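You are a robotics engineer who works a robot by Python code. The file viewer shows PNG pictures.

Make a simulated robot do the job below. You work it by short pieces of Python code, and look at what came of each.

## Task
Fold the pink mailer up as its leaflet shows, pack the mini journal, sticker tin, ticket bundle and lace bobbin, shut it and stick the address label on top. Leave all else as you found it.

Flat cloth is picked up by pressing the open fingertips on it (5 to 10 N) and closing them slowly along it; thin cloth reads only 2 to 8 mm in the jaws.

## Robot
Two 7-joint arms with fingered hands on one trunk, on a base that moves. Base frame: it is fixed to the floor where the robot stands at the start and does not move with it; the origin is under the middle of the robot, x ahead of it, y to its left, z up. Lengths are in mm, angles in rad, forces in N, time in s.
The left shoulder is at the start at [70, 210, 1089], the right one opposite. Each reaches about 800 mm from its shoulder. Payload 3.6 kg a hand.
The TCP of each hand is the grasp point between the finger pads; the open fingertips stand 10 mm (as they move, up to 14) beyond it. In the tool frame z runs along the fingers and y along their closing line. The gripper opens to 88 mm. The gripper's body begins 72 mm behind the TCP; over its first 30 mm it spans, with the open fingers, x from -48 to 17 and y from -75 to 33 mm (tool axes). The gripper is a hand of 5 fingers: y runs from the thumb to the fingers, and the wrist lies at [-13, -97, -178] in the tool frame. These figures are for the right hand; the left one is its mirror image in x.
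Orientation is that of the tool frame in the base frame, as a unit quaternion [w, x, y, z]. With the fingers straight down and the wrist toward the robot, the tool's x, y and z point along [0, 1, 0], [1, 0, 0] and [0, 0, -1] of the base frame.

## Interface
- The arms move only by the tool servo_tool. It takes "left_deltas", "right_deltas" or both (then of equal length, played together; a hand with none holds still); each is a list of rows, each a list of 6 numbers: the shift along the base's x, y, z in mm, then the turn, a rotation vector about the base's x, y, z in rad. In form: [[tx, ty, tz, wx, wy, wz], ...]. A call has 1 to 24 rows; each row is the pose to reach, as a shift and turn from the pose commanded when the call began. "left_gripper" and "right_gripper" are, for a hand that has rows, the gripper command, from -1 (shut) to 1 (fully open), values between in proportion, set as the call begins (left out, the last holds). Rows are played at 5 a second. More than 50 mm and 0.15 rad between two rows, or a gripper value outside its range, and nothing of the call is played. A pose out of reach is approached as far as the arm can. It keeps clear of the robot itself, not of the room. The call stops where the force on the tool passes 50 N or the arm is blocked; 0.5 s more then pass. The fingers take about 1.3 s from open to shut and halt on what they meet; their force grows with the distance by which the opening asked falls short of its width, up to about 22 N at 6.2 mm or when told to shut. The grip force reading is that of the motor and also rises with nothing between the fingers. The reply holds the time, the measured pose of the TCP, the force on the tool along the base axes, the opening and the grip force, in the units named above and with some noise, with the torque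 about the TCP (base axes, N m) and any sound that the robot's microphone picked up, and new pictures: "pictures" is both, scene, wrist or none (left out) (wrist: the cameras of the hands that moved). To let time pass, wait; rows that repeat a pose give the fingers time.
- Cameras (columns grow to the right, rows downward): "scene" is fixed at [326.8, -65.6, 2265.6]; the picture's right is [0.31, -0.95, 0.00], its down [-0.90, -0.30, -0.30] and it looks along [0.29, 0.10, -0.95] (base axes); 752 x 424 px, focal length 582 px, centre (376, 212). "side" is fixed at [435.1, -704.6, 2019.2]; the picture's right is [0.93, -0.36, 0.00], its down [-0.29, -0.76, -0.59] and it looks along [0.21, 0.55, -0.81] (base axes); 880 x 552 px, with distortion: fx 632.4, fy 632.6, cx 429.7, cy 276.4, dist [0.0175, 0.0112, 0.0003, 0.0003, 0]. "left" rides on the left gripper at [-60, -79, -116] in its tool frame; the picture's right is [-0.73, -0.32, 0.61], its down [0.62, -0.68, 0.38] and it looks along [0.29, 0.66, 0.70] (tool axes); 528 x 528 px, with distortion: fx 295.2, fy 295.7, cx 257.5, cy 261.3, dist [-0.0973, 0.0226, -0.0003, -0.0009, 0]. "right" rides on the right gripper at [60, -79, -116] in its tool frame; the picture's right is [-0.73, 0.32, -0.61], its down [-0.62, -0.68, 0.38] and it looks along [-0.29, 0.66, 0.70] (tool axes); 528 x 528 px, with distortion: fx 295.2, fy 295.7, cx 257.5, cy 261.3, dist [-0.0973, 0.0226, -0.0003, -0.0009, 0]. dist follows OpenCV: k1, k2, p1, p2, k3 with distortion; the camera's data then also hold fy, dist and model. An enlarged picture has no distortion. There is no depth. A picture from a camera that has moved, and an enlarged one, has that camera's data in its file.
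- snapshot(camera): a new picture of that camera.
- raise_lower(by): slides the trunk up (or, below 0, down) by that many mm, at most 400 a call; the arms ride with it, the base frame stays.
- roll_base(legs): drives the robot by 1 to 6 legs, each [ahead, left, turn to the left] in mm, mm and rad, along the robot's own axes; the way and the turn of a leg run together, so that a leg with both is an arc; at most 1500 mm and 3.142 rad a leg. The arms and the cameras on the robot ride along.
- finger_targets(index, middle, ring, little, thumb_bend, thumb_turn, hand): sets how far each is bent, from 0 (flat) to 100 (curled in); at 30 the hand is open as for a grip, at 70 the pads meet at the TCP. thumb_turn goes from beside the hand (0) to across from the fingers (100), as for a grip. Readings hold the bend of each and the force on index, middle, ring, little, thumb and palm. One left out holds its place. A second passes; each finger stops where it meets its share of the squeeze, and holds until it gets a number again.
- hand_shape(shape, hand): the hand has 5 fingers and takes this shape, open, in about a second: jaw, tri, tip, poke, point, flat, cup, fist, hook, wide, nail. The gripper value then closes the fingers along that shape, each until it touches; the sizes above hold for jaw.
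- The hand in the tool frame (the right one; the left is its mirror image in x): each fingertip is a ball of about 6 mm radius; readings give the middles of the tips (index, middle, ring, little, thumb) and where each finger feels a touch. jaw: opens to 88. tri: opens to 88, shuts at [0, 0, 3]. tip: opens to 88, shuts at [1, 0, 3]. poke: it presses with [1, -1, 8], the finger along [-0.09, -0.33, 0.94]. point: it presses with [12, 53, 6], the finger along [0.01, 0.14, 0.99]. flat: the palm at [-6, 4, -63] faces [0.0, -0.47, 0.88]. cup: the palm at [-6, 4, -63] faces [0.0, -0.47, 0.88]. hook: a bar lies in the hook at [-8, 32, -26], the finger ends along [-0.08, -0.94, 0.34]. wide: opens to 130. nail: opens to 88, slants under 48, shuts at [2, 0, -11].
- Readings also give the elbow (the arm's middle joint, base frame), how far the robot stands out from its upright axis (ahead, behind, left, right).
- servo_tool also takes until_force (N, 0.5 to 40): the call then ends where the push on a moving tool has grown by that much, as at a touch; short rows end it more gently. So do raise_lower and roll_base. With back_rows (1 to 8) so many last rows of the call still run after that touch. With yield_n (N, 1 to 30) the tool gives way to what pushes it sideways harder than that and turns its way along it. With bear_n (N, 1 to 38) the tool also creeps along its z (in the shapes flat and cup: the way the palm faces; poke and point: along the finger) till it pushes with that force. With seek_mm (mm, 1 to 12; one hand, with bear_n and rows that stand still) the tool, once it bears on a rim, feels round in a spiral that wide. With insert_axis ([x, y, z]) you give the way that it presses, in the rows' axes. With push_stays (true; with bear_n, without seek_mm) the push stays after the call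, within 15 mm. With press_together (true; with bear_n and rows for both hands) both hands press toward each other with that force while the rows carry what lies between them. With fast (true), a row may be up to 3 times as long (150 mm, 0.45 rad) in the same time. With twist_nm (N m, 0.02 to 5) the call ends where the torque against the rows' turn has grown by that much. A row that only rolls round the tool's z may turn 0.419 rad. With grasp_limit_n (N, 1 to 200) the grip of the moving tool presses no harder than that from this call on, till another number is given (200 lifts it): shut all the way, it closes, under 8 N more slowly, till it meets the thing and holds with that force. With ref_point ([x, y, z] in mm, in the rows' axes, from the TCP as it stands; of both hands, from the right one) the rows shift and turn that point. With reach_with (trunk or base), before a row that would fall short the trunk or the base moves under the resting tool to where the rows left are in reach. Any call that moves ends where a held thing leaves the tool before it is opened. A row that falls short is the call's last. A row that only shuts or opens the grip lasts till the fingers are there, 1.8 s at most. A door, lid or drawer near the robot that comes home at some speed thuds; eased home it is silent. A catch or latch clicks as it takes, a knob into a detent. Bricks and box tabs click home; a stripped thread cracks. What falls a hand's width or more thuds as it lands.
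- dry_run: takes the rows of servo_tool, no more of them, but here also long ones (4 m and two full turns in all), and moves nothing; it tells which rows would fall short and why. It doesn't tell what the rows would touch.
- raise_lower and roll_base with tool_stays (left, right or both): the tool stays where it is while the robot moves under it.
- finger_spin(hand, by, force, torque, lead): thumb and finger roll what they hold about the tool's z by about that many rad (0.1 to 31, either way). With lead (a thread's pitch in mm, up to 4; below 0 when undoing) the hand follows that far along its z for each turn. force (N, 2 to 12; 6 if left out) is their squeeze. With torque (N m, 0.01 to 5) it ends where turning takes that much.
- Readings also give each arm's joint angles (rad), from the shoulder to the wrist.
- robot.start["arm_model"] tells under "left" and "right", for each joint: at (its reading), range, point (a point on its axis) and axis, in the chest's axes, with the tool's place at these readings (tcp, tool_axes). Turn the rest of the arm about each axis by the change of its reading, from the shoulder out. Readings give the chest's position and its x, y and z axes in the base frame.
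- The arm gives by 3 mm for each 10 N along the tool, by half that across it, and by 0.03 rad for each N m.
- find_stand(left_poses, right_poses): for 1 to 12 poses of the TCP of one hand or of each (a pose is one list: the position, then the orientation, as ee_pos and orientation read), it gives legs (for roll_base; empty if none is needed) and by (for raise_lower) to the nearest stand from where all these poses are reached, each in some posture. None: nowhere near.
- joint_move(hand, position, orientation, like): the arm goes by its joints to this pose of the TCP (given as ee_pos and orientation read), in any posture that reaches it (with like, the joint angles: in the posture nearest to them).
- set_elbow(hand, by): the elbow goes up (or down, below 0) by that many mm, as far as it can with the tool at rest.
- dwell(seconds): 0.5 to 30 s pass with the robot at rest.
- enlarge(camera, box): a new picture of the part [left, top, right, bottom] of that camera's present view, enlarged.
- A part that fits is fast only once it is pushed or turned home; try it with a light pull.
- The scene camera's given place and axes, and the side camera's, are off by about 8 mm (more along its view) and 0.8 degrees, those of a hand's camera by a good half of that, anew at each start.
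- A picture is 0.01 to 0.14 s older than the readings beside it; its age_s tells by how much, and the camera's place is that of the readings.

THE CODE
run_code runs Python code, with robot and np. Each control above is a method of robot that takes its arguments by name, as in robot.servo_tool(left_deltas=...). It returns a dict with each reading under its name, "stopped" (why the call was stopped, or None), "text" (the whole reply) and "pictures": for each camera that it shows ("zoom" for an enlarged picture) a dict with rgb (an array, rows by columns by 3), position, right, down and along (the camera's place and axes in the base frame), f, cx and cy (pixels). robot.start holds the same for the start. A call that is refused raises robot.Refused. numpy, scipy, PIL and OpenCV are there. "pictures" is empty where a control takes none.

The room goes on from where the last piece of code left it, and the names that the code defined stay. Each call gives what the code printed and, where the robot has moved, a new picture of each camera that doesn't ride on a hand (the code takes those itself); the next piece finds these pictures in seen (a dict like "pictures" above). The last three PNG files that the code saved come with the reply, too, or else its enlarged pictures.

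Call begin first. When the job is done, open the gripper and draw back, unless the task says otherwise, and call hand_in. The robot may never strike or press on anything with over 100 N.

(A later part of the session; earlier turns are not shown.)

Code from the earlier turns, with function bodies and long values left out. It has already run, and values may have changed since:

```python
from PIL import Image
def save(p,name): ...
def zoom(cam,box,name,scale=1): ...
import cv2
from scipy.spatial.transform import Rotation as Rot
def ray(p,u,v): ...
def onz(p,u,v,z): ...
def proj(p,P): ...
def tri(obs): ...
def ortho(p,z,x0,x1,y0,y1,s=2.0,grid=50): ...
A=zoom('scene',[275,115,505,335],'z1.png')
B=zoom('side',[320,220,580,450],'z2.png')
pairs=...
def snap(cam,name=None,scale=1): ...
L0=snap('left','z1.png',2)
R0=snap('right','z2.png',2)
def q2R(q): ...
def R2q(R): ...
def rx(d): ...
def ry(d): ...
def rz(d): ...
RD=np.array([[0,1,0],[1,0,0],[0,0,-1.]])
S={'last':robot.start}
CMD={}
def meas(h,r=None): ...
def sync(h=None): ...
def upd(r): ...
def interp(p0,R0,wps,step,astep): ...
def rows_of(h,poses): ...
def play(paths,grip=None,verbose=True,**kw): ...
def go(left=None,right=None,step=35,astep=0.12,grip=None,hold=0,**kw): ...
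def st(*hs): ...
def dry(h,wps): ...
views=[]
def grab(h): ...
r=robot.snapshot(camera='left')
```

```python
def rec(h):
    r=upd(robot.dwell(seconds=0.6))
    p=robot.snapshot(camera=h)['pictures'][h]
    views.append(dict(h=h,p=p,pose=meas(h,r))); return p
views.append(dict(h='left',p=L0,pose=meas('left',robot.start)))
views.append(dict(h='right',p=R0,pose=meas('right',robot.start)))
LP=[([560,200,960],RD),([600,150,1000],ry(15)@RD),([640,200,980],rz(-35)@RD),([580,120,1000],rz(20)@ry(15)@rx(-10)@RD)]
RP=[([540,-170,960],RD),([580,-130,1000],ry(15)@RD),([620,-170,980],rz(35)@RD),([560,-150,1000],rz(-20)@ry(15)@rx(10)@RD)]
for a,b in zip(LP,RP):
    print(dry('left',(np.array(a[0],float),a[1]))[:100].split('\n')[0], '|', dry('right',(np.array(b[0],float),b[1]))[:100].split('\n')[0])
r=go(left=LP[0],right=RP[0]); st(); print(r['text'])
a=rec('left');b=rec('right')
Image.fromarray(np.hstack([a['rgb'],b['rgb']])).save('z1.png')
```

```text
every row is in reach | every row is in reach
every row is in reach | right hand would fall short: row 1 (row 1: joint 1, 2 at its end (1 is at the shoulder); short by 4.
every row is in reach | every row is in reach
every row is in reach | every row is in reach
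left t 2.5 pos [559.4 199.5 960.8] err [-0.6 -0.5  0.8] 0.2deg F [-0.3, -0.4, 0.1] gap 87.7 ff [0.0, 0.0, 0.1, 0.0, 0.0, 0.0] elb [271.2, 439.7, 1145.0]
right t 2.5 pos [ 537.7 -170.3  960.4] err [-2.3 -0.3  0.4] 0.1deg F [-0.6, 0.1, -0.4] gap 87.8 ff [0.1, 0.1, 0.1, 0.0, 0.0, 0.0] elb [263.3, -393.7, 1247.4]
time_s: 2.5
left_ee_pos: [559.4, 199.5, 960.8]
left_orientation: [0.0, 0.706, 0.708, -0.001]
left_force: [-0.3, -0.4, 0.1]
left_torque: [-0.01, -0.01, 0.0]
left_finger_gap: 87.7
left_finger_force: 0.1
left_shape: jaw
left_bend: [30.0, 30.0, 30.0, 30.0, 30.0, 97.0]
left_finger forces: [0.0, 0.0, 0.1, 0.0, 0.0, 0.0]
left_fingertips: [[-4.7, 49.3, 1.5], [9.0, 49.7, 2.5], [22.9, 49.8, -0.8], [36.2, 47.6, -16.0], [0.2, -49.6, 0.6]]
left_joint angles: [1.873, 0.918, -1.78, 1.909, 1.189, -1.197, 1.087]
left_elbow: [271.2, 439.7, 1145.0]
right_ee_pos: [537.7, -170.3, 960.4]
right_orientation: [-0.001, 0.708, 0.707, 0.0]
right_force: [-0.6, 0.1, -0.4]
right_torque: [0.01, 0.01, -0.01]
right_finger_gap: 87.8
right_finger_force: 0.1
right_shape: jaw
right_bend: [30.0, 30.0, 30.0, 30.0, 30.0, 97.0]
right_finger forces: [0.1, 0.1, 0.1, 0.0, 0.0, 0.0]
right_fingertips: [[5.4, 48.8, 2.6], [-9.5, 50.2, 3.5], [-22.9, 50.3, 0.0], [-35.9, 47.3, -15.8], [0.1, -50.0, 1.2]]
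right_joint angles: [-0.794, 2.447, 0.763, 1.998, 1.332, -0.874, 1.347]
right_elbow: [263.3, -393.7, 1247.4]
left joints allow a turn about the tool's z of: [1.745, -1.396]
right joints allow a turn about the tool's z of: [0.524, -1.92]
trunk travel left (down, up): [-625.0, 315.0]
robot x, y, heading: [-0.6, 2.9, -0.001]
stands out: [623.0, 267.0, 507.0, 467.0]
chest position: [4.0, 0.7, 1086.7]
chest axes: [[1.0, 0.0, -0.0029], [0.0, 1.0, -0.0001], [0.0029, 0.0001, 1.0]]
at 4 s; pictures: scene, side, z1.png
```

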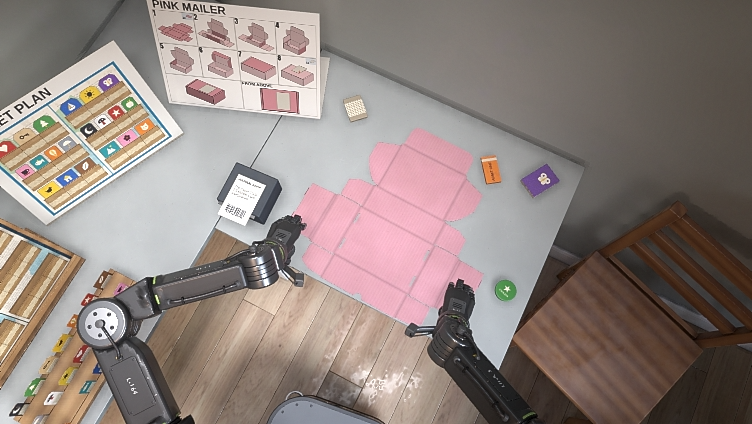

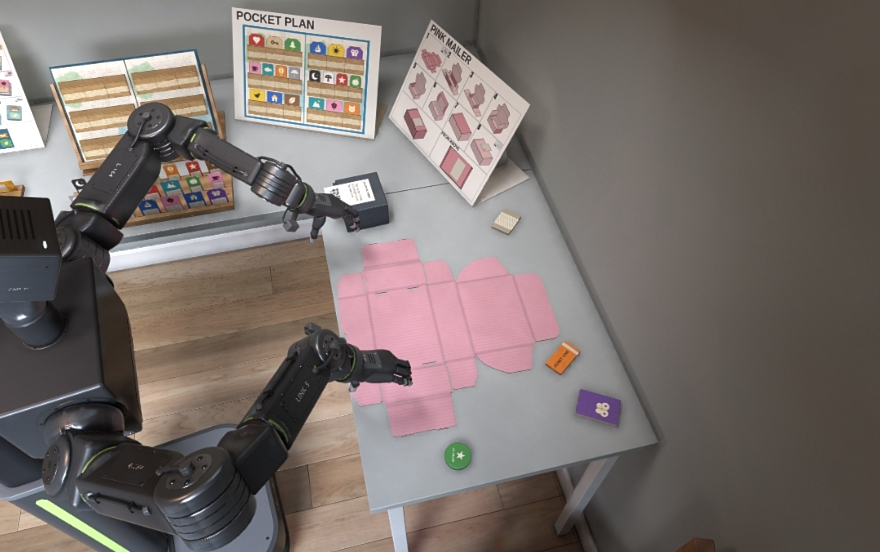

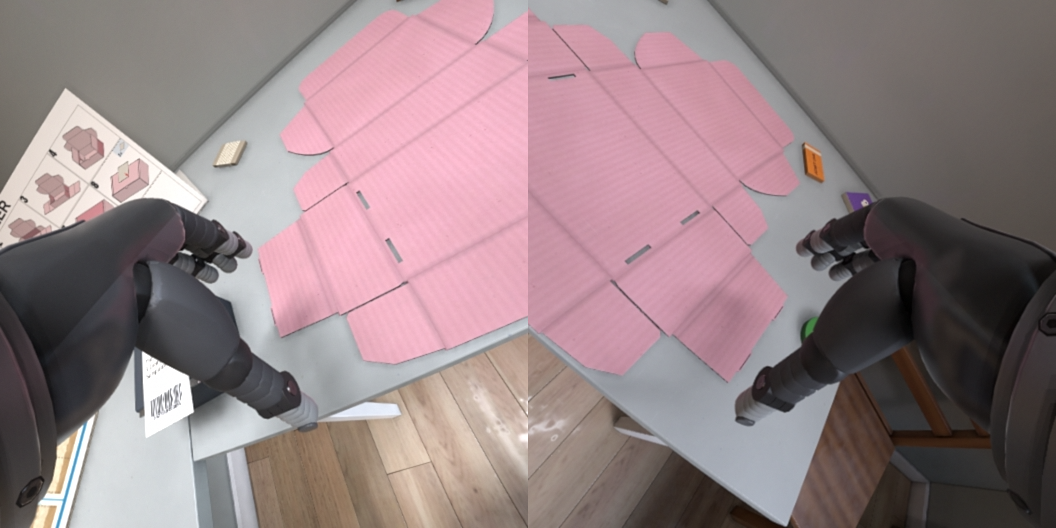

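```python
def jm(h,p,R,like=None):
    a=dict(hand=h,position=[float(x) for x in p],orientation=R2q(R))
    if like is not None: a['like']=[float(x) for x in like]
    r=upd(robot.joint_move(**a))
    if r['stopped']: print('STOPPED',r['stopped']); sync(h)
    else: CMD[h]=(np.array(p,float),R)
    return r
go(right=([550,-200,1000],RD))
r=jm('right',[560,-200,1000],RD,like=S['last']['left_joint angles']); print(r['right_joint angles']); st()
ims=[]
for a,b in zip(LP[1:],RP[1:]):
    r=go(left=a,right=b); st()
    ims.append(np.hstack([rec('left')['rgb'],rec('right')['rgb']]))
Image.fromarray(np.vstack(ims)).save('z1.png')
```

```text
[1.991, 0.901, -1.82, 1.883, 1.288, -1.213, 1.051]
left t 9.3 pos [559.4 199.4 960.8] err [-0.6 -0.6  0.8] 0.1deg F [-0.1, 0.9, 0.1] gap 87.7 ff [0.0, 0.0, 0.0, 0.0, 0.1, 0.0] elb [269.9, 435.7, 1147.9]
right t 9.3 pos [ 559.1 -200.3  999.7] err [-0.9 -0.3 -0.3] 0.2deg F [0.2, 0.6, -0.1] gap 87.8 ff [0.0, 0.1, 0.1, 0.0, 0.0, 0.0] elb [266.0, -434.3, 1171.4]
left t 10.5 pos [ 599.3  150.1 1003.2] err [-0.7  0.1  3.2] 0.3deg F [0.2, -0.3, -0.6] gap 87.7 ff [0.0, 0.0, 0.0, 0.0, 0.1, 0.0] elb [320.5, 348.8, 1198.1]
right t 10.5 pos [ 579.4 -129.5 1000. ] err [-0.6  0.5  0. ] 0.2deg F [0.6, -0.4, 0.1] gap 87.8 ff [0.1, 0.0, 0.0, 0.0, 0.0, 0.1] elb [317.7, -349.2, 1207.5]
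left t 14.2 pos [639.1 202.  981. ] err [-0.9  2.   1. ] 0.2deg F [0.5, 0.2, 0.3] gap 87.7 ff [0.1, 0.0, 0.0, 0.0, 0.0, 0.1] elb [305.3, 401.0, 1146.4]
right t 14.2 pos [ 619.7 -169.2  979.6] err [-0.3  0.8 -0.4] 0.0deg F [0.0, 0.3, 0.3] gap 87.8 ff [0.1, 0.1, 0.0, 0.0, 0.0, 0.1] elb [303.0, -399.9, 1159.3]
left t 17.8 pos [ 579.5  119.4 1000.4] err [-0.5 -0.6  0.4] 0.3deg F [-0.2, -0.5, 0.5] gap 87.7 ff [0.1, 0.1, 0.1, 0.1, 0.0, 0.1] elb [312.4, 356.0, 1210.1]
right t 17.8 pos [ 559.  -150.5  999.2] err [-1.  -0.5 -0.8] 0.2deg F [0.9, 0.0, -0.1] gap 87.8 ff [0.1, 0.0, 0.0, 0.0, 0.0, 0.0] elb [292.8, -385.0, 1208.0]
at 19 s; pictures: scene, side, z1.png
```

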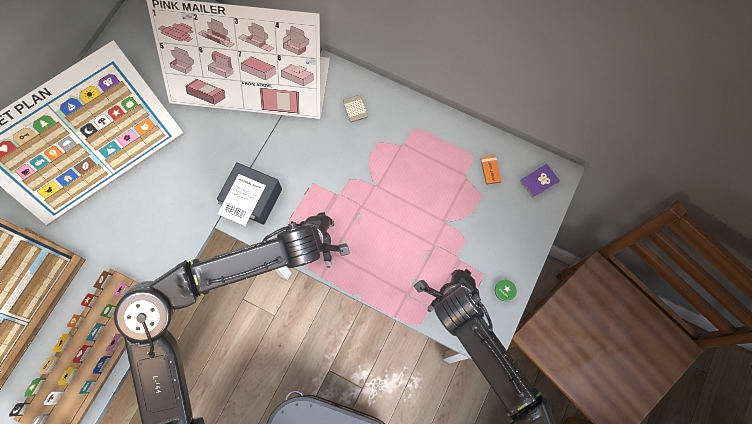

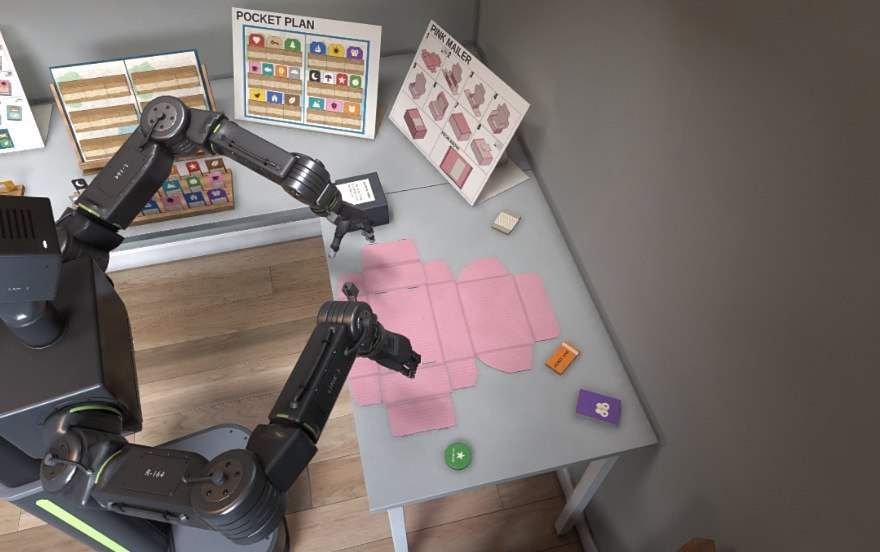

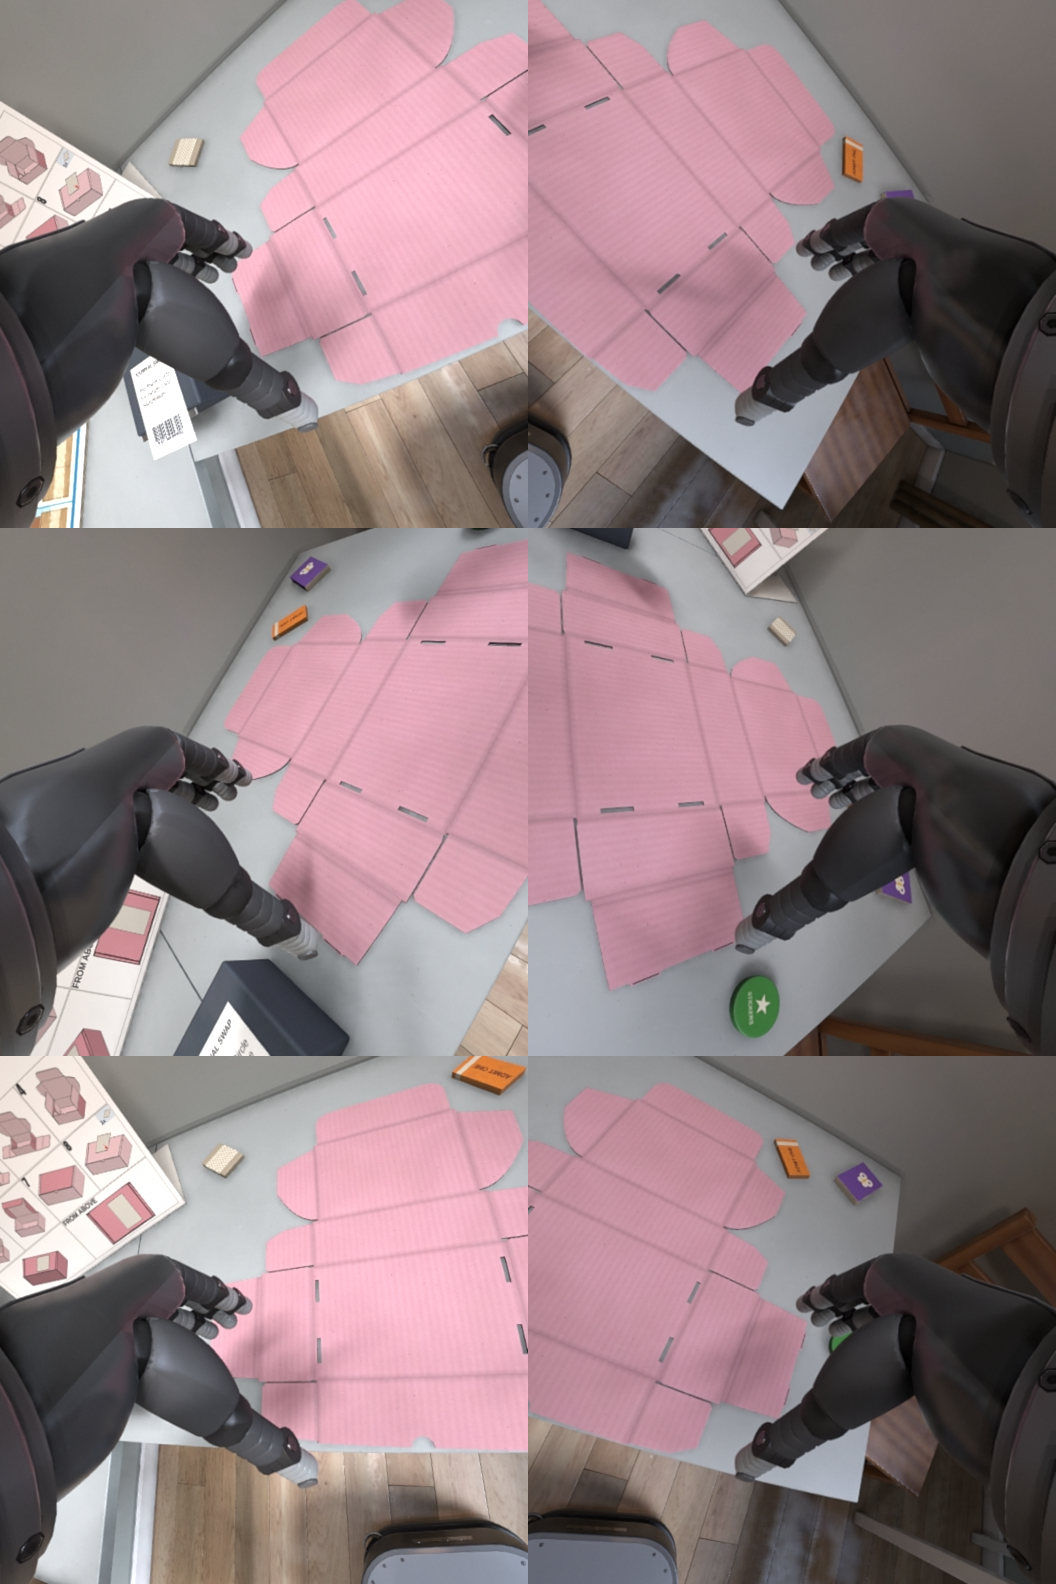

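```python
def shape(h,s):
    r=upd(robot.hand_shape(shape=s,hand=h)); return r
def tips(h,r=None):
    r=r or S['last']; p,R=meas(h,r); return p+np.array(r[h+'_fingertips'])@R.T
go(right=([570,-285,900],RD),left=([560,230,1000],RD))
r=shape('right','poke'); print(r['right_fingertips'],r['right_bend'])
go(right=([570,-285,815],RD)); st('right')
r=go(right=([570,-285,735],RD),step=4,until_force=2.0); print(r['stopped']); st('right')
r=upd(robot.dwell(seconds=1)); st('right'); print(tips('right')); print(r['text'])
zoom('side',[330,380,490,500],'z1.png'); snap('right','z2.png',2)
```

```text
[[1.7, 3.3, 3.7], [-7.0, -3.4, -35.5], [-19.9, -6.2, -39.7], [-31.8, -6.7, -46.8], [11.2, 2.3, -31.1]] [70.0, 90.0, 91.0, 92.0, 100.0, 90.0]
right t 24.5 pos [ 571.  -286.6  814.8] err [ 1.  -1.6 -0.2] 0.4deg F [-1.1, -1.0, 0.1] gap 0.0 ff [0.1, 0.1, 0.1, 0.2, 0.0, 0.0] elb [255.9, -457.0, 1113.4]
STOPPED: stopped in row 4 (right hand): the force on the tool changed by as much as was asked; the commanded pose now lies on the row's line, as far along as the tool got
stopped in row 4 (right hand): the force on the tool changed by as much as was asked; the commanded pose now lies on the row's line, as far along as the tool got
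right t 25.8 pos [ 571.4 -285.1  809.5] err [0. 0. 0.] 0.0deg F [-0.3, 1.0, 0.5] gap 0.0 ff [0.7, 0.0, 0.1, 0.0, 0.0, 0.0] elb [256.6, -454.8, 1111.1]
right t 26.8 pos [ 571.3 -285.1  809.6] err [-0.1  0.   0.1] 0.0deg F [-0.1, 0.2, 0.3] gap 0.0 ff [0.1, 0.0, 0.0, 0.0, 0.1, 0.0] elb [256.6, -454.8, 1111.1]
[[ 571.279 -282.5    807.2  ]
 [ 569.26  -293.712  848.806]
 [ 565.852 -306.332  856.316]
 [ 563.823 -316.043  862.022]
 [ 568.27  -280.217  844.109]]
time_s: 26.8
left_ee_pos: [562.0, 229.3, 1001.5]
left_orientation: [-0.001, 0.708, 0.706, -0.001]
left_force: [0.5, 0.1, 0.4]
left_mean force: [-0.11, -0.09, -0.27]
left_torque: [-0.03, -0.03, 0.02]
left_finger_gap: 87.7
left_finger_force: 0.1
left_shape: jaw
left_bend: [30.0, 30.0, 30.0, 30.0, 30.0, 97.0]
left_finger forces: [0.0, 0.0, 0.1, 0.0, 0.1, 0.0]
left_fingertips: [[-4.7, 49.3, 1.5], [9.0, 49.7, 2.5], [22.9, 49.8, -0.8], [36.2, 47.6, -16.0], [0.2, -49.6, 0.6]]
left_joint angles: [2.173, 0.932, -2.054, 1.868, 1.379, -1.082, 0.988]
left_elbow: [245.5, 440.8, 1196.9]
right_ee_pos: [571.3, -285.1, 809.6]
right_orientation: [-0.001, 0.705, 0.709, -0.001]
right_force: [-0.1, 0.2, 0.3]
right_mean force: [-0.23, 0.11, 0.28]
right_torque: [0.04, 0.01, 0.02]
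right_finger_gap: 0.0
right_finger_force: 0.1
right_shape: poke
right_bend: [71.0, 93.0, 95.0, 96.0, 100.0, 100.0]
right_finger forces: [0.1, 0.0, 0.0, 0.0, 0.1, 0.0]
right_fingertips: [[2.6, 0.0, 2.4], [-8.6, -2.2, -39.2], [-21.2, -5.7, -46.7], [-30.9, -7.8, -52.4], [4.9, -3.1, -34.5]]
right_joint angles: [1.763, 0.997, -2.154, 1.77, 0.949, -0.737, 1.131]
right_elbow: [256.6, -454.8, 1111.1]
trunk travel left (down, up): [-626.0, 314.0]
robot x, y, heading: [-0.6, 2.9, -0.001]
stands out: [625.0, 267.0, 516.0, 531.0]
chest position: [2.8, 0.6, 1090.2]
chest axes: [[1.0, 0.0, -0.0029], [0.0, 1.0, 0.0001], [0.0029, -0.0001, 1.0]]
at 27 s; pictures: scene, side, z1.png, z2.png
```

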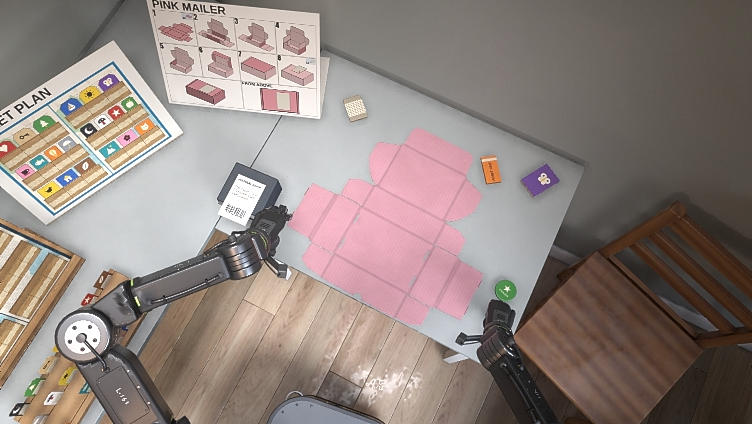

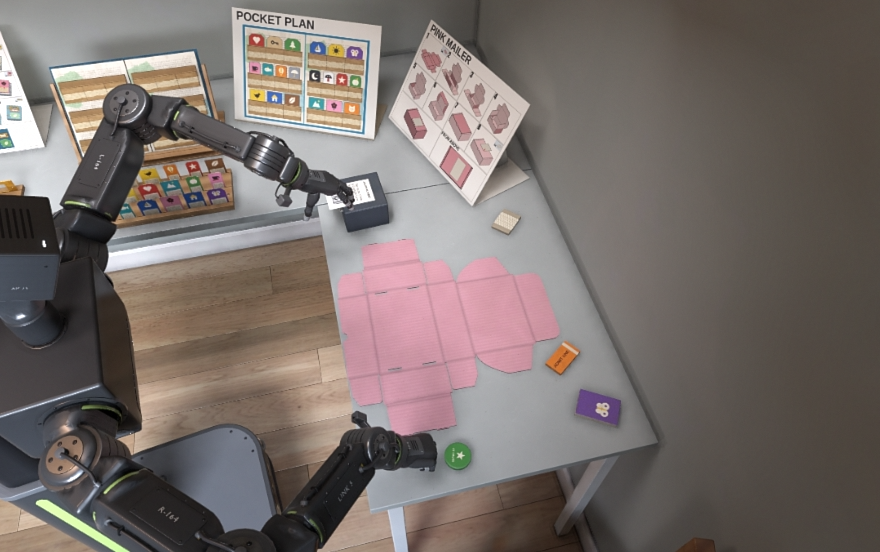

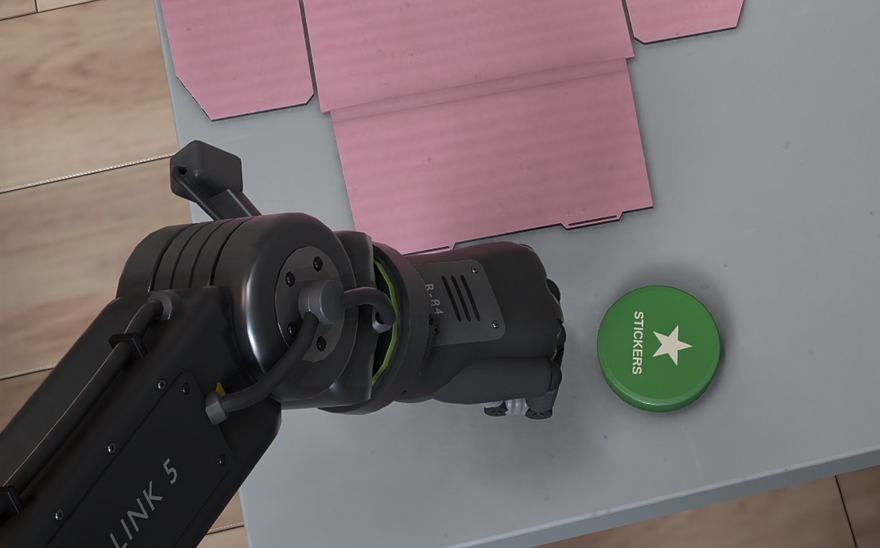

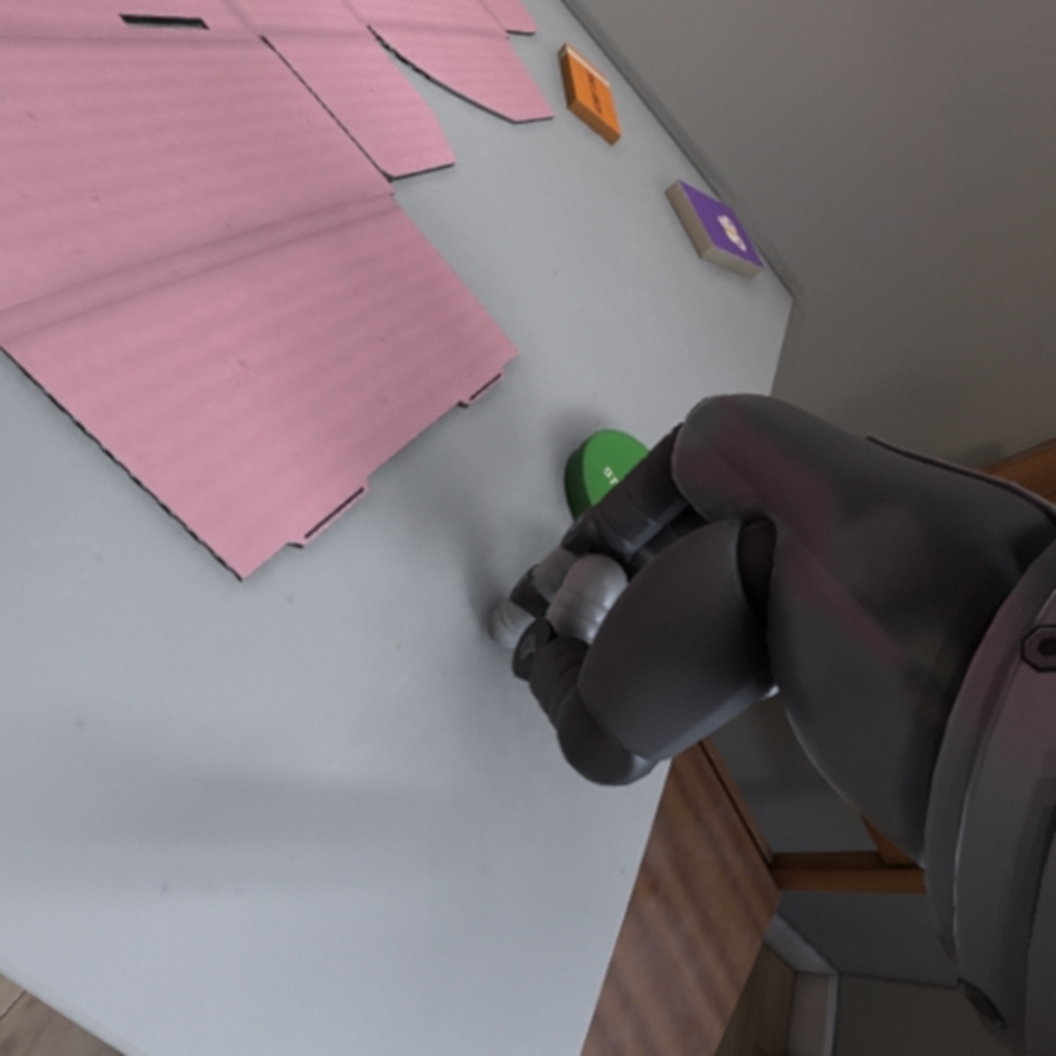

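```python
rec('right')
p,R=CMD['right']
for dz in (1,2,3):
    r=go(right=(p-[0,0,dz],R),hold=3); st('right'); print(r.get('right_mean force'), tips('right')[0])
go(right=(p+[0,0,60],R)); rec('right'); st('right')
```

```text
right t 28.4 pos [ 571.1 -284.7  809.5] err [-0.3  0.4  1. ] 0.1deg F [0.6, 0.8, 2.6] gap 0.0 ff [2.6, 0.0, 0.0, 0.0, 0.0, 0.0] elb [254.3, -453.0, 1110.1]
[0.33, -0.5, 1.72] [ 571.082 -282.103  807.096]
right t 29.8 pos [ 571.4 -284.6  809.6] err [0.  0.5 2.1] 0.2deg F [1.1, -0.5, 4.9] gap 0.0 ff [5.8, 0.1, 0.1, 0.1, 0.0, 0.0] elb [254.3, -453.0, 1110.1]
[0.31, -0.06, 6.12] [ 571.385 -282.     807.2  ]
right t 31.3 pos [ 571.3 -284.6  807.8] err [-0.1  0.5  1.3] 0.1deg F [0.1, 0.5, 2.4] gap 0.0 ff [2.7, 0.1, 0.1, 0.1, 0.1, 0.0] elb [257.0, -454.4, 1107.1]
[1.14, 0.09, 4.63] [ 567.382 -281.522  807.601]
right t 33.1 pos [ 570.1 -284.7  867.2] err [-1.3  0.4 -2.3] 0.0deg F [0.5, -0.2, -0.2] gap 0.0 ff [0.0, 0.1, 0.1, 0.1, 0.0, 0.0] elb [241.5, -460.5, 1130.6]
at 33 s; pictures: scene, side
```

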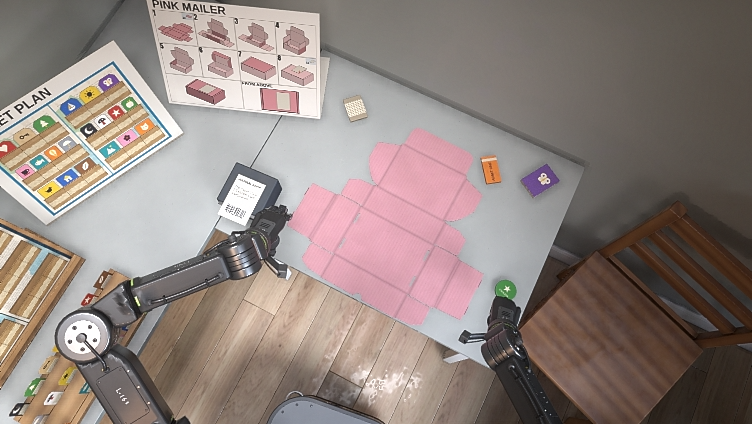

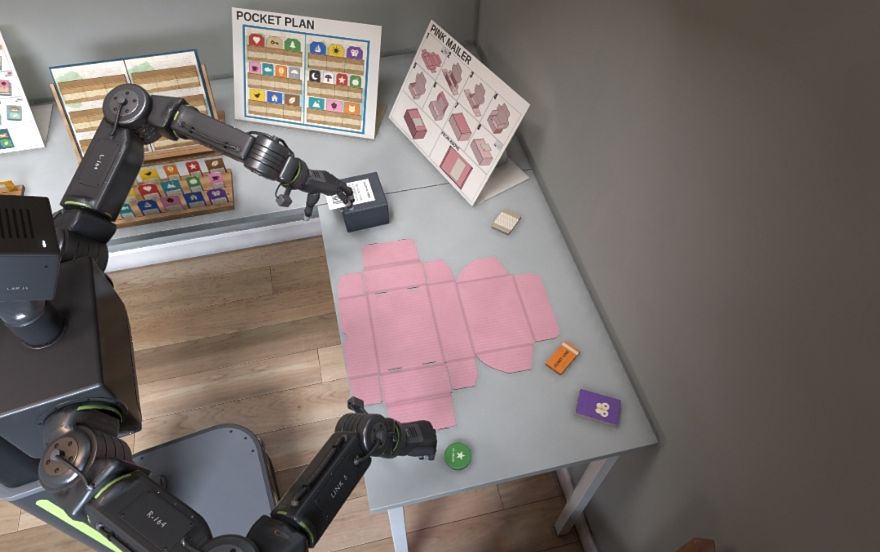

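```python
ZT=801.0
from scipy.optimize import least_squares
CAL={k:np.zeros(6) for k in ('left','right','scene','side')}
def cal(p,cam,c=None):
    c=CAL[cam] if c is None else c
    M=np.stack([p['right'],p['down'],p['along']],1)
    q=dict(p); q['position']=np.array(p['position'])+M@c[:3]
    M2=M@Rot.from_rotvec(c[3:]*1e-3).as_matrix()
    q['right'],q['down'],q['along']=M2.T
    return q
def pink(im):
    im=im.astype('float32'); s=im.sum(-1)+30
    return cv2.GaussianBlur(np.clip((im[...,0]-im[...,1])/s*8,0,0.8),(0,0),1.0)
box=(480,1120,-330,340); sc=2.0
def o2w(c,r): return np.array([box[1]-(r+.5)/sc, box[3]-(c+.5)/sc, ZT+1.5])
allv=[dict(h=v['h'],p=v['p']) for v in views]+[dict(h='scene',p=A),dict(h='side',p=B)]
Bfresh=zoom('side',[320,220,580,450],'z3.png'); 
ref=ortho(cal(A,'scene'),ZT+1.5,*box,s=sc,grid=0); pr=pink(ref)
pts=cv2.goodFeaturesToTrack(pr,70,0.04,30,blockSize=9)[:,0].astype(int)
im=ref.copy()
for i,(c,r) in enumerate(pts): cv2.circle(im,(int(c),int(r)),5,(0,0,255),1); cv2.putText(im,str(i),(int(c)+5,int(r)),0,0.5,(0,0,0),1)
Image.fromarray(im).save('z1.png')
REFP=cal(A,'scene')
def match(W,thr=0.9,half=26):
    obs=[]
    for vi,v in enumerate(allv):
        p=cal(v['p'],v['h']); o=pink(ortho(p,ZT+1.5,*box,s=sc,grid=0))
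        H,Wd=np.asarray(p['rgb']).shape[:2]
        for i,(c,r) in enumerate(pts):
            if min(c,r)<half or r+half>=pr.shape[0] or c+half>=pr.shape[1]: continue
            T=pr[r-half:r+half+1,c-half:c+half+1]
            e=PW[i]; c0=int((box[3]-e[1])*sc); r0=int((box[1]-e[0])*sc); w=W[v['h']]+half
            if min(c0,r0)<w or r0+w>=o.shape[0] or c0+w>=o.shape[1]: continue
            m=cv2.matchTemplate(o[r0-w:r0+w+1,c0-w:c0+w+1],T,cv2.TM_CCOEFF_NORMED)
            _,mx,_,(a,b)=cv2.minMaxLoc(m)
            if mx<thr or min(a,b)==0 or max(a,b)==m.shape[0]-1: continue
            da=.5*(m[b,a-1]-m[b,a+1])/(m[b,a-1]-2*mx+m[b,a+1]); db=.5*(m[b-1,a]-m[b+1,a])/(m[b-1,a]-2*mx+m[b+1,a])
            uv=proj(p,o2w(c0-w+half+a+da,r0-w+half+b+db))
            if 12<uv[0]<Wd-12 and 12<uv[1]<H-12: obs.append((vi,i,uv))
    return obs
PW=np.array([o2w(c,r) for c,r in pts])
names=['left','right','scene','side']
def BA(obs):
    global PW
    byv={}
    for vi,i,uv in obs: byv.setdefault(vi,[]).append((i,uv))
    byv={k:(np.array([a for a,b in v]),np.array([b for a,b in v])) for k,v in byv.items()}
    PW0=PW.copy()
    def f(x):
        P=np.c_[x[24:].reshape(-1,2),PW[:,2]]; res=[]
        for vi,(idx,uv) in byv.items():
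            v=allv[vi]; k=names.index(v['h']); p=cal(v['p'],v['h'],x[6*k:6*k+6])
            d=np.linalg.norm(P[idx]-p['position'],axis=1)/p['f']
            res.append(((proj(p,P[idx])-uv)*d[:,None]).ravel())
        pri=x[:24]/np.r_[[3]*3,[5]*3,[3]*3,[5]*3,[8]*3,[12]*3,[8]*3,[12]*3]
        return np.r_[np.concatenate(res),pri*0.7,(P[:,:2]-PW0[:,:2]).ravel()*0.002]
    s=least_squares(f,np.r_[np.concatenate([CAL[k] for k in names]),PW[:,:2].ravel()],loss='soft_l1',f_scale=0.7,max_nfev=60)
    for k,n in enumerate(names): CAL[n]=s.x[6*k:6*k+6]
    PW=np.c_[s.x[24:].reshape(-1,2),PW[:,2]]
    r=s.fun[:2*len(obs)]; print(len(obs),'median',np.median(abs(r)),'90%',np.percentile(abs(r),90)); print(CAL)
BA(match(dict(left=70,right=70,scene=6,side=90),0.93))
BA(match(dict(left=14,right=14,scene=14,side=14),0.92))
BA(match(dict(left=8,right=8,scene=8,side=8),0.92))
```

```text
388 median 1.1399760890065322 90% 23.070711168885303
{'left': array([  0.094,   2.232,  11.307,   1.473,  14.858, -11.696]), 'right': array([-2.374, -2.853, -3.541, -2.255, -0.603, -7.118]), 'scene': array([ 69.995,   4.122,   5.06 , -16.561, -42.807,  -3.928]), 'side': array([-16.531,   4.413,  -4.195,   8.437,  10.027, -13.682])}
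code4:34: RuntimeWarning: overflow encountered in cast
  uv=proj(p,np.stack([XX,YY,np.full_like(XX,z)],-1)).astype('float32')
279 median 0.34955884919550534 90% 1.3335522521352488
{'left': array([-1.824, -2.952, -1.606, -7.714, -1.651,  4.973]), 'right': array([-1.646, -2.052, -5.527, -2.46 , -0.203, -5.943]), 'scene': array([  8.862,   1.672,   6.721, -19.969,  -2.603, -15.128]), 'side': array([  6.82 ,  -4.98 , -13.64 ,   2.567,  -5.877,  -6.904])}
307 median 0.36878624040336766 90% 1.182805585895779
{'left': array([ 0.143, -2.143, -2.603, -5.772, -7.088,  4.21 ]), 'right': array([-1.714, -1.992, -5.391, -2.231,  0.038, -6.074]), 'scene': array([ 12.138,   4.713,   7.087, -17.962,  -4.679, -15.569]), 'side': array([  6.216,  -6.214, -14.264,   1.722,  -5.487,  -7.445])}
at 33 s; pictures: z3.png, z1.png
```

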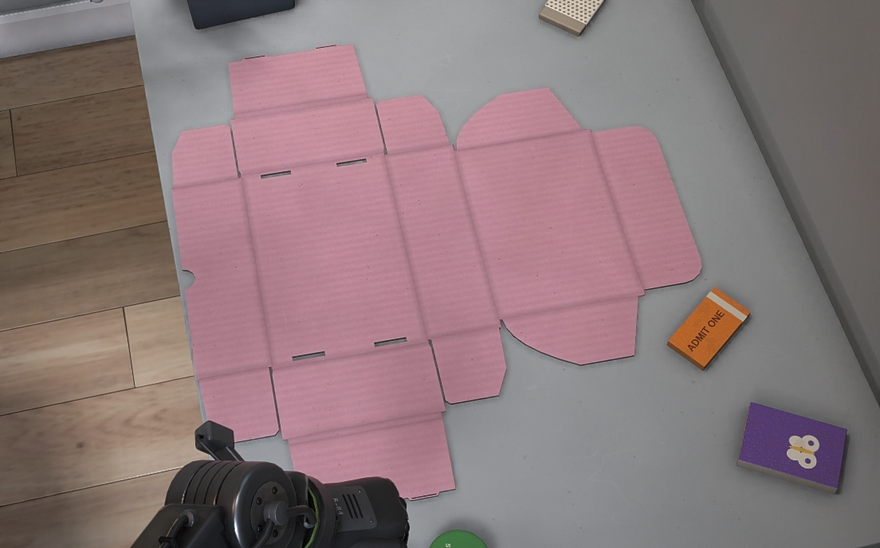

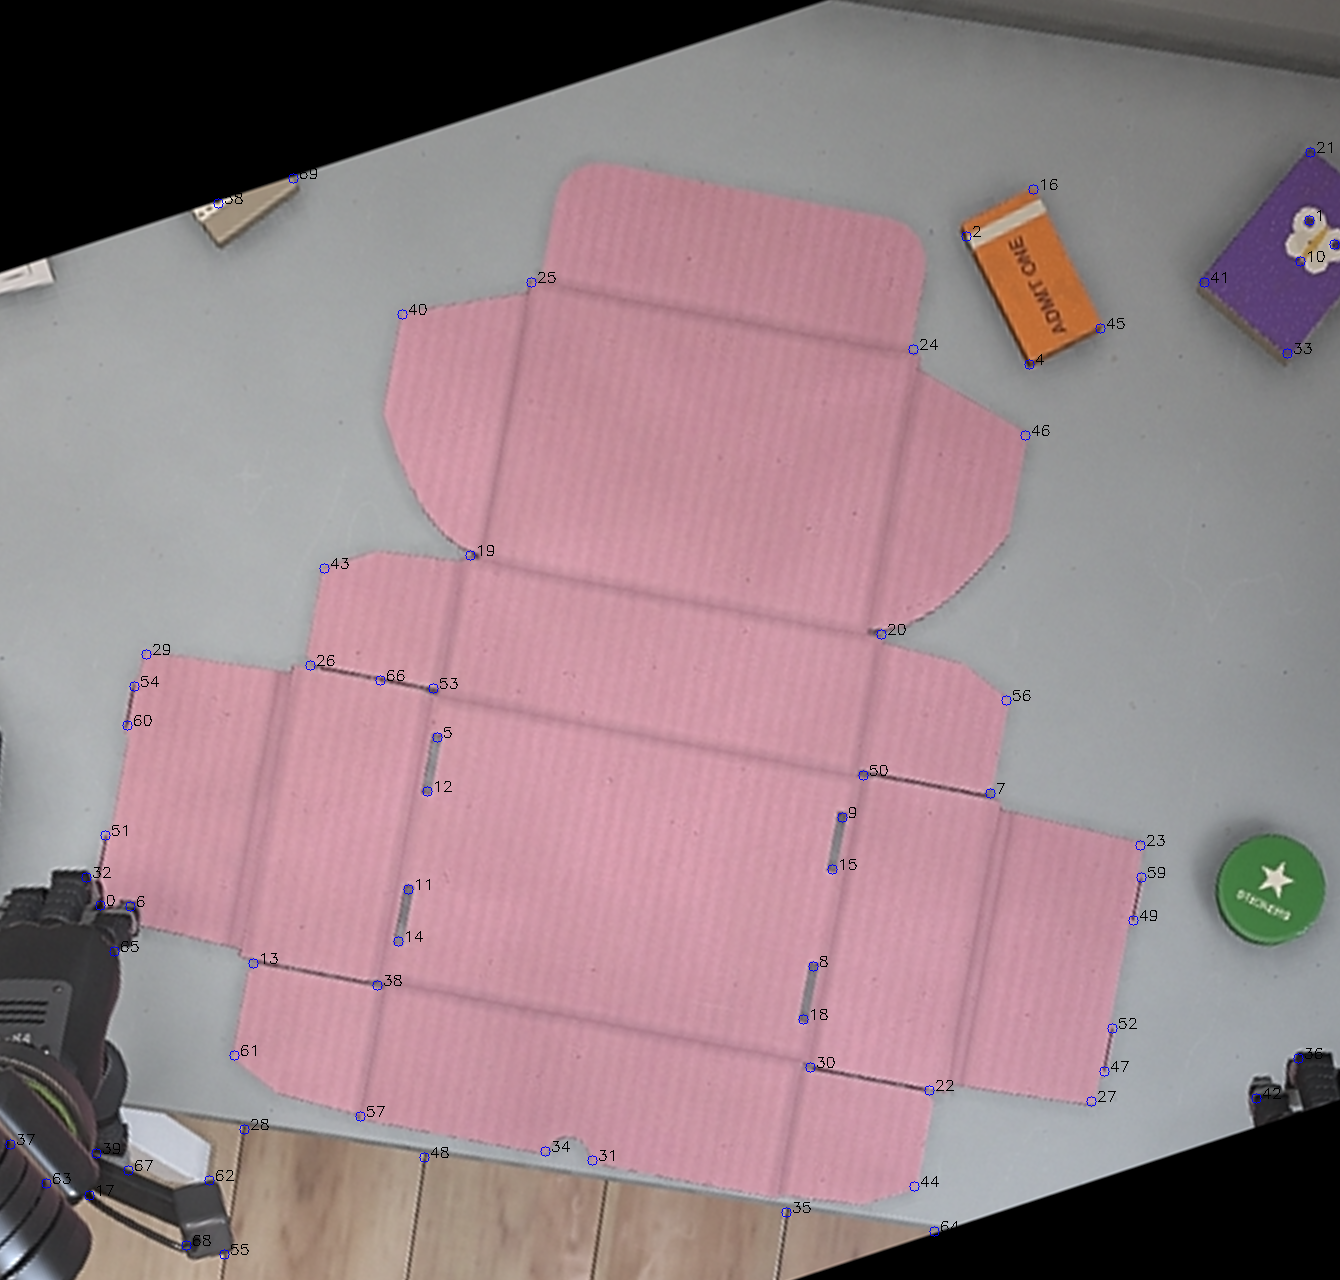

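```python
keep=[25,24,40,46,19,20,43,56,26,53,50,7,29,23,5,12,11,14,9,15,8,18,13,38,30,22,27,61,44,34,31,54,60,51,59,49,52,47]
pts=pts[keep]
def initPW():
    return np.array([onz(cal(A,'scene'),*proj(REFP,o2w(c,r)),ZT+1.5) for c,r in pts])
PW=initPW()
BA(match(dict(left=24,right=24,scene=8,side=24),0.93))
obs=match(dict(left=8,right=8,scene=8,side=8),0.92); BA(obs)
for vi,v in enumerate(allv):
    e=np.array([onz(cal(v['p'],v['h']),*uv,ZT+1.5)-PW[i] for k,i,uv in obs if k==vi])
    if len(e): print(vi,v['h'],len(e),e.mean(0)[:2],e.std(0)[:2])
# slots: indices
sl=PW[[14,15,16,17,18,19,20,21]]; print(sl)
C0=sl.mean(0); vv=sl[:4].mean(0)-sl[4:].mean(0); TH0=np.degrees(np.arctan2(-vv[0],vv[1])); print(C0,TH0,np.linalg.norm(vv))
def orthoB(p,z,C,th,u0,u1,v0,v1,s=2.0,grid=20,lab=True):
    H=int((u1-u0)*s);W=int((v1-v0)*s)
    U=u1-(np.arange(H)+.5)/s; V=v1-(np.arange(W)+.5)/s
    UU,VV=np.meshgrid(U,V,indexing='ij'); c,sn=np.cos(np.radians(th)),np.sin(np.radians(th))
    P=np.stack([C[0]+c*UU-sn*VV,C[1]+sn*UU+c*VV,np.full_like(UU,z)],-1)
    uv=np.clip(proj(p,P),-1e4,1e4).astype('float32')
    im=cv2.remap(np.asarray(p['rgb']).astype('uint8'),uv[...,0],uv[...,1],cv2.INTER_CUBIC)
    if grid:
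        for x in np.arange(np.ceil(u0/grid)*grid,u1,grid):
            r=int((u1-x)*s); cv2.putText(im,str(int(x)),(2,r+4),0,0.4,(0,0,160),1)
            for y in np.arange(np.ceil(v0/grid)*grid,v1,grid):
                cv2.drawMarker(im,(int((v1-y)*s),r),(0,0,255),cv2.MARKER_CROSS,3,1)
        for y in np.arange(np.ceil(v0/grid)*grid,v1,grid):
            cv2.putText(im,str(int(y)),(int((v1-y)*s)-12,12),0,0.4,(0,0,160),1)
    return im
Image.fromarray(orthoB(cal(B,'side'),ZT+1.5,C0,TH0,-170,390,-280,280,s=2.5)).save('z1.png')
```

```text
301 median 0.32656408675393866 90% 1.0965734957734403
{'left': array([ 0.665, -2.481, -3.328, -7.031, -8.804,  4.117]), 'right': array([-1.714, -1.938, -5.428, -1.914,  0.124, -6.506]), 'scene': array([  7.897,   3.077,   6.305, -19.117,  -1.947, -16.242]), 'side': array([  2.3  ,  -3.393, -12.101,   3.651,  -3.049, -10.049])}
303 median 0.32172786582896984 90% 1.0768808018464961
{'left': array([ 0.441, -2.417, -3.157, -6.701, -8.306,  4.451]), 'right': array([-1.693, -1.958, -5.496, -2.116,  0.095, -6.221]), 'scene': array([  6.892,   2.087,   6.024, -19.726,  -1.296, -15.893]), 'side': array([  2.724,  -3.583, -12.359,   3.551,  -3.288,  -9.761])}
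0 left 18 [ 0.294 -0.416] [0.509 0.229]
1 right 22 [ 0.117 -0.107] [0.529 0.189]
2 left 18 [0.116 0.958] [0.401 0.495]
3 right 24 [-0.513  0.922] [0.354 0.193]
4 left 19 [-1.668 -0.492] [0.787 0.483]
5 right 21 [ 0.799 -0.46 ] [0.295 0.395]
6 left 24 [ 0.48 -0.32] [0.517 0.389]
7 right 26 [ 0.109 -0.162] [0.296 0.352]
8 left 17 [0.167 0.037] [0.268 0.406]
9 right 20 [-0.35   0.089] [1.089 0.507]
10 right 11 [-0.203 -0.779] [0.546 0.88 ]
11 right 13 [-0.191  0.215] [0.349 0.55 ]
12 scene 38 [ 0.032 -0.057] [0.242 0.201]
13 side 32 [0.053 0.059] [0.309 0.212]
[[720.109 104.958 802.5  ]
 [693.908 109.582 802.5  ]
 [645.063 118.028 802.5  ]
 [619.902 122.616 802.5  ]
 [684.651 -95.979 802.5  ]
 [658.871 -91.208 802.5  ]
 [610.634 -82.699 802.5  ]
 [584.71  -77.902 802.5  ]]
[652.231  13.425 802.5  ] -9.898199740893842 203.77638696820944
at 33 s; pictures: z1.png
```

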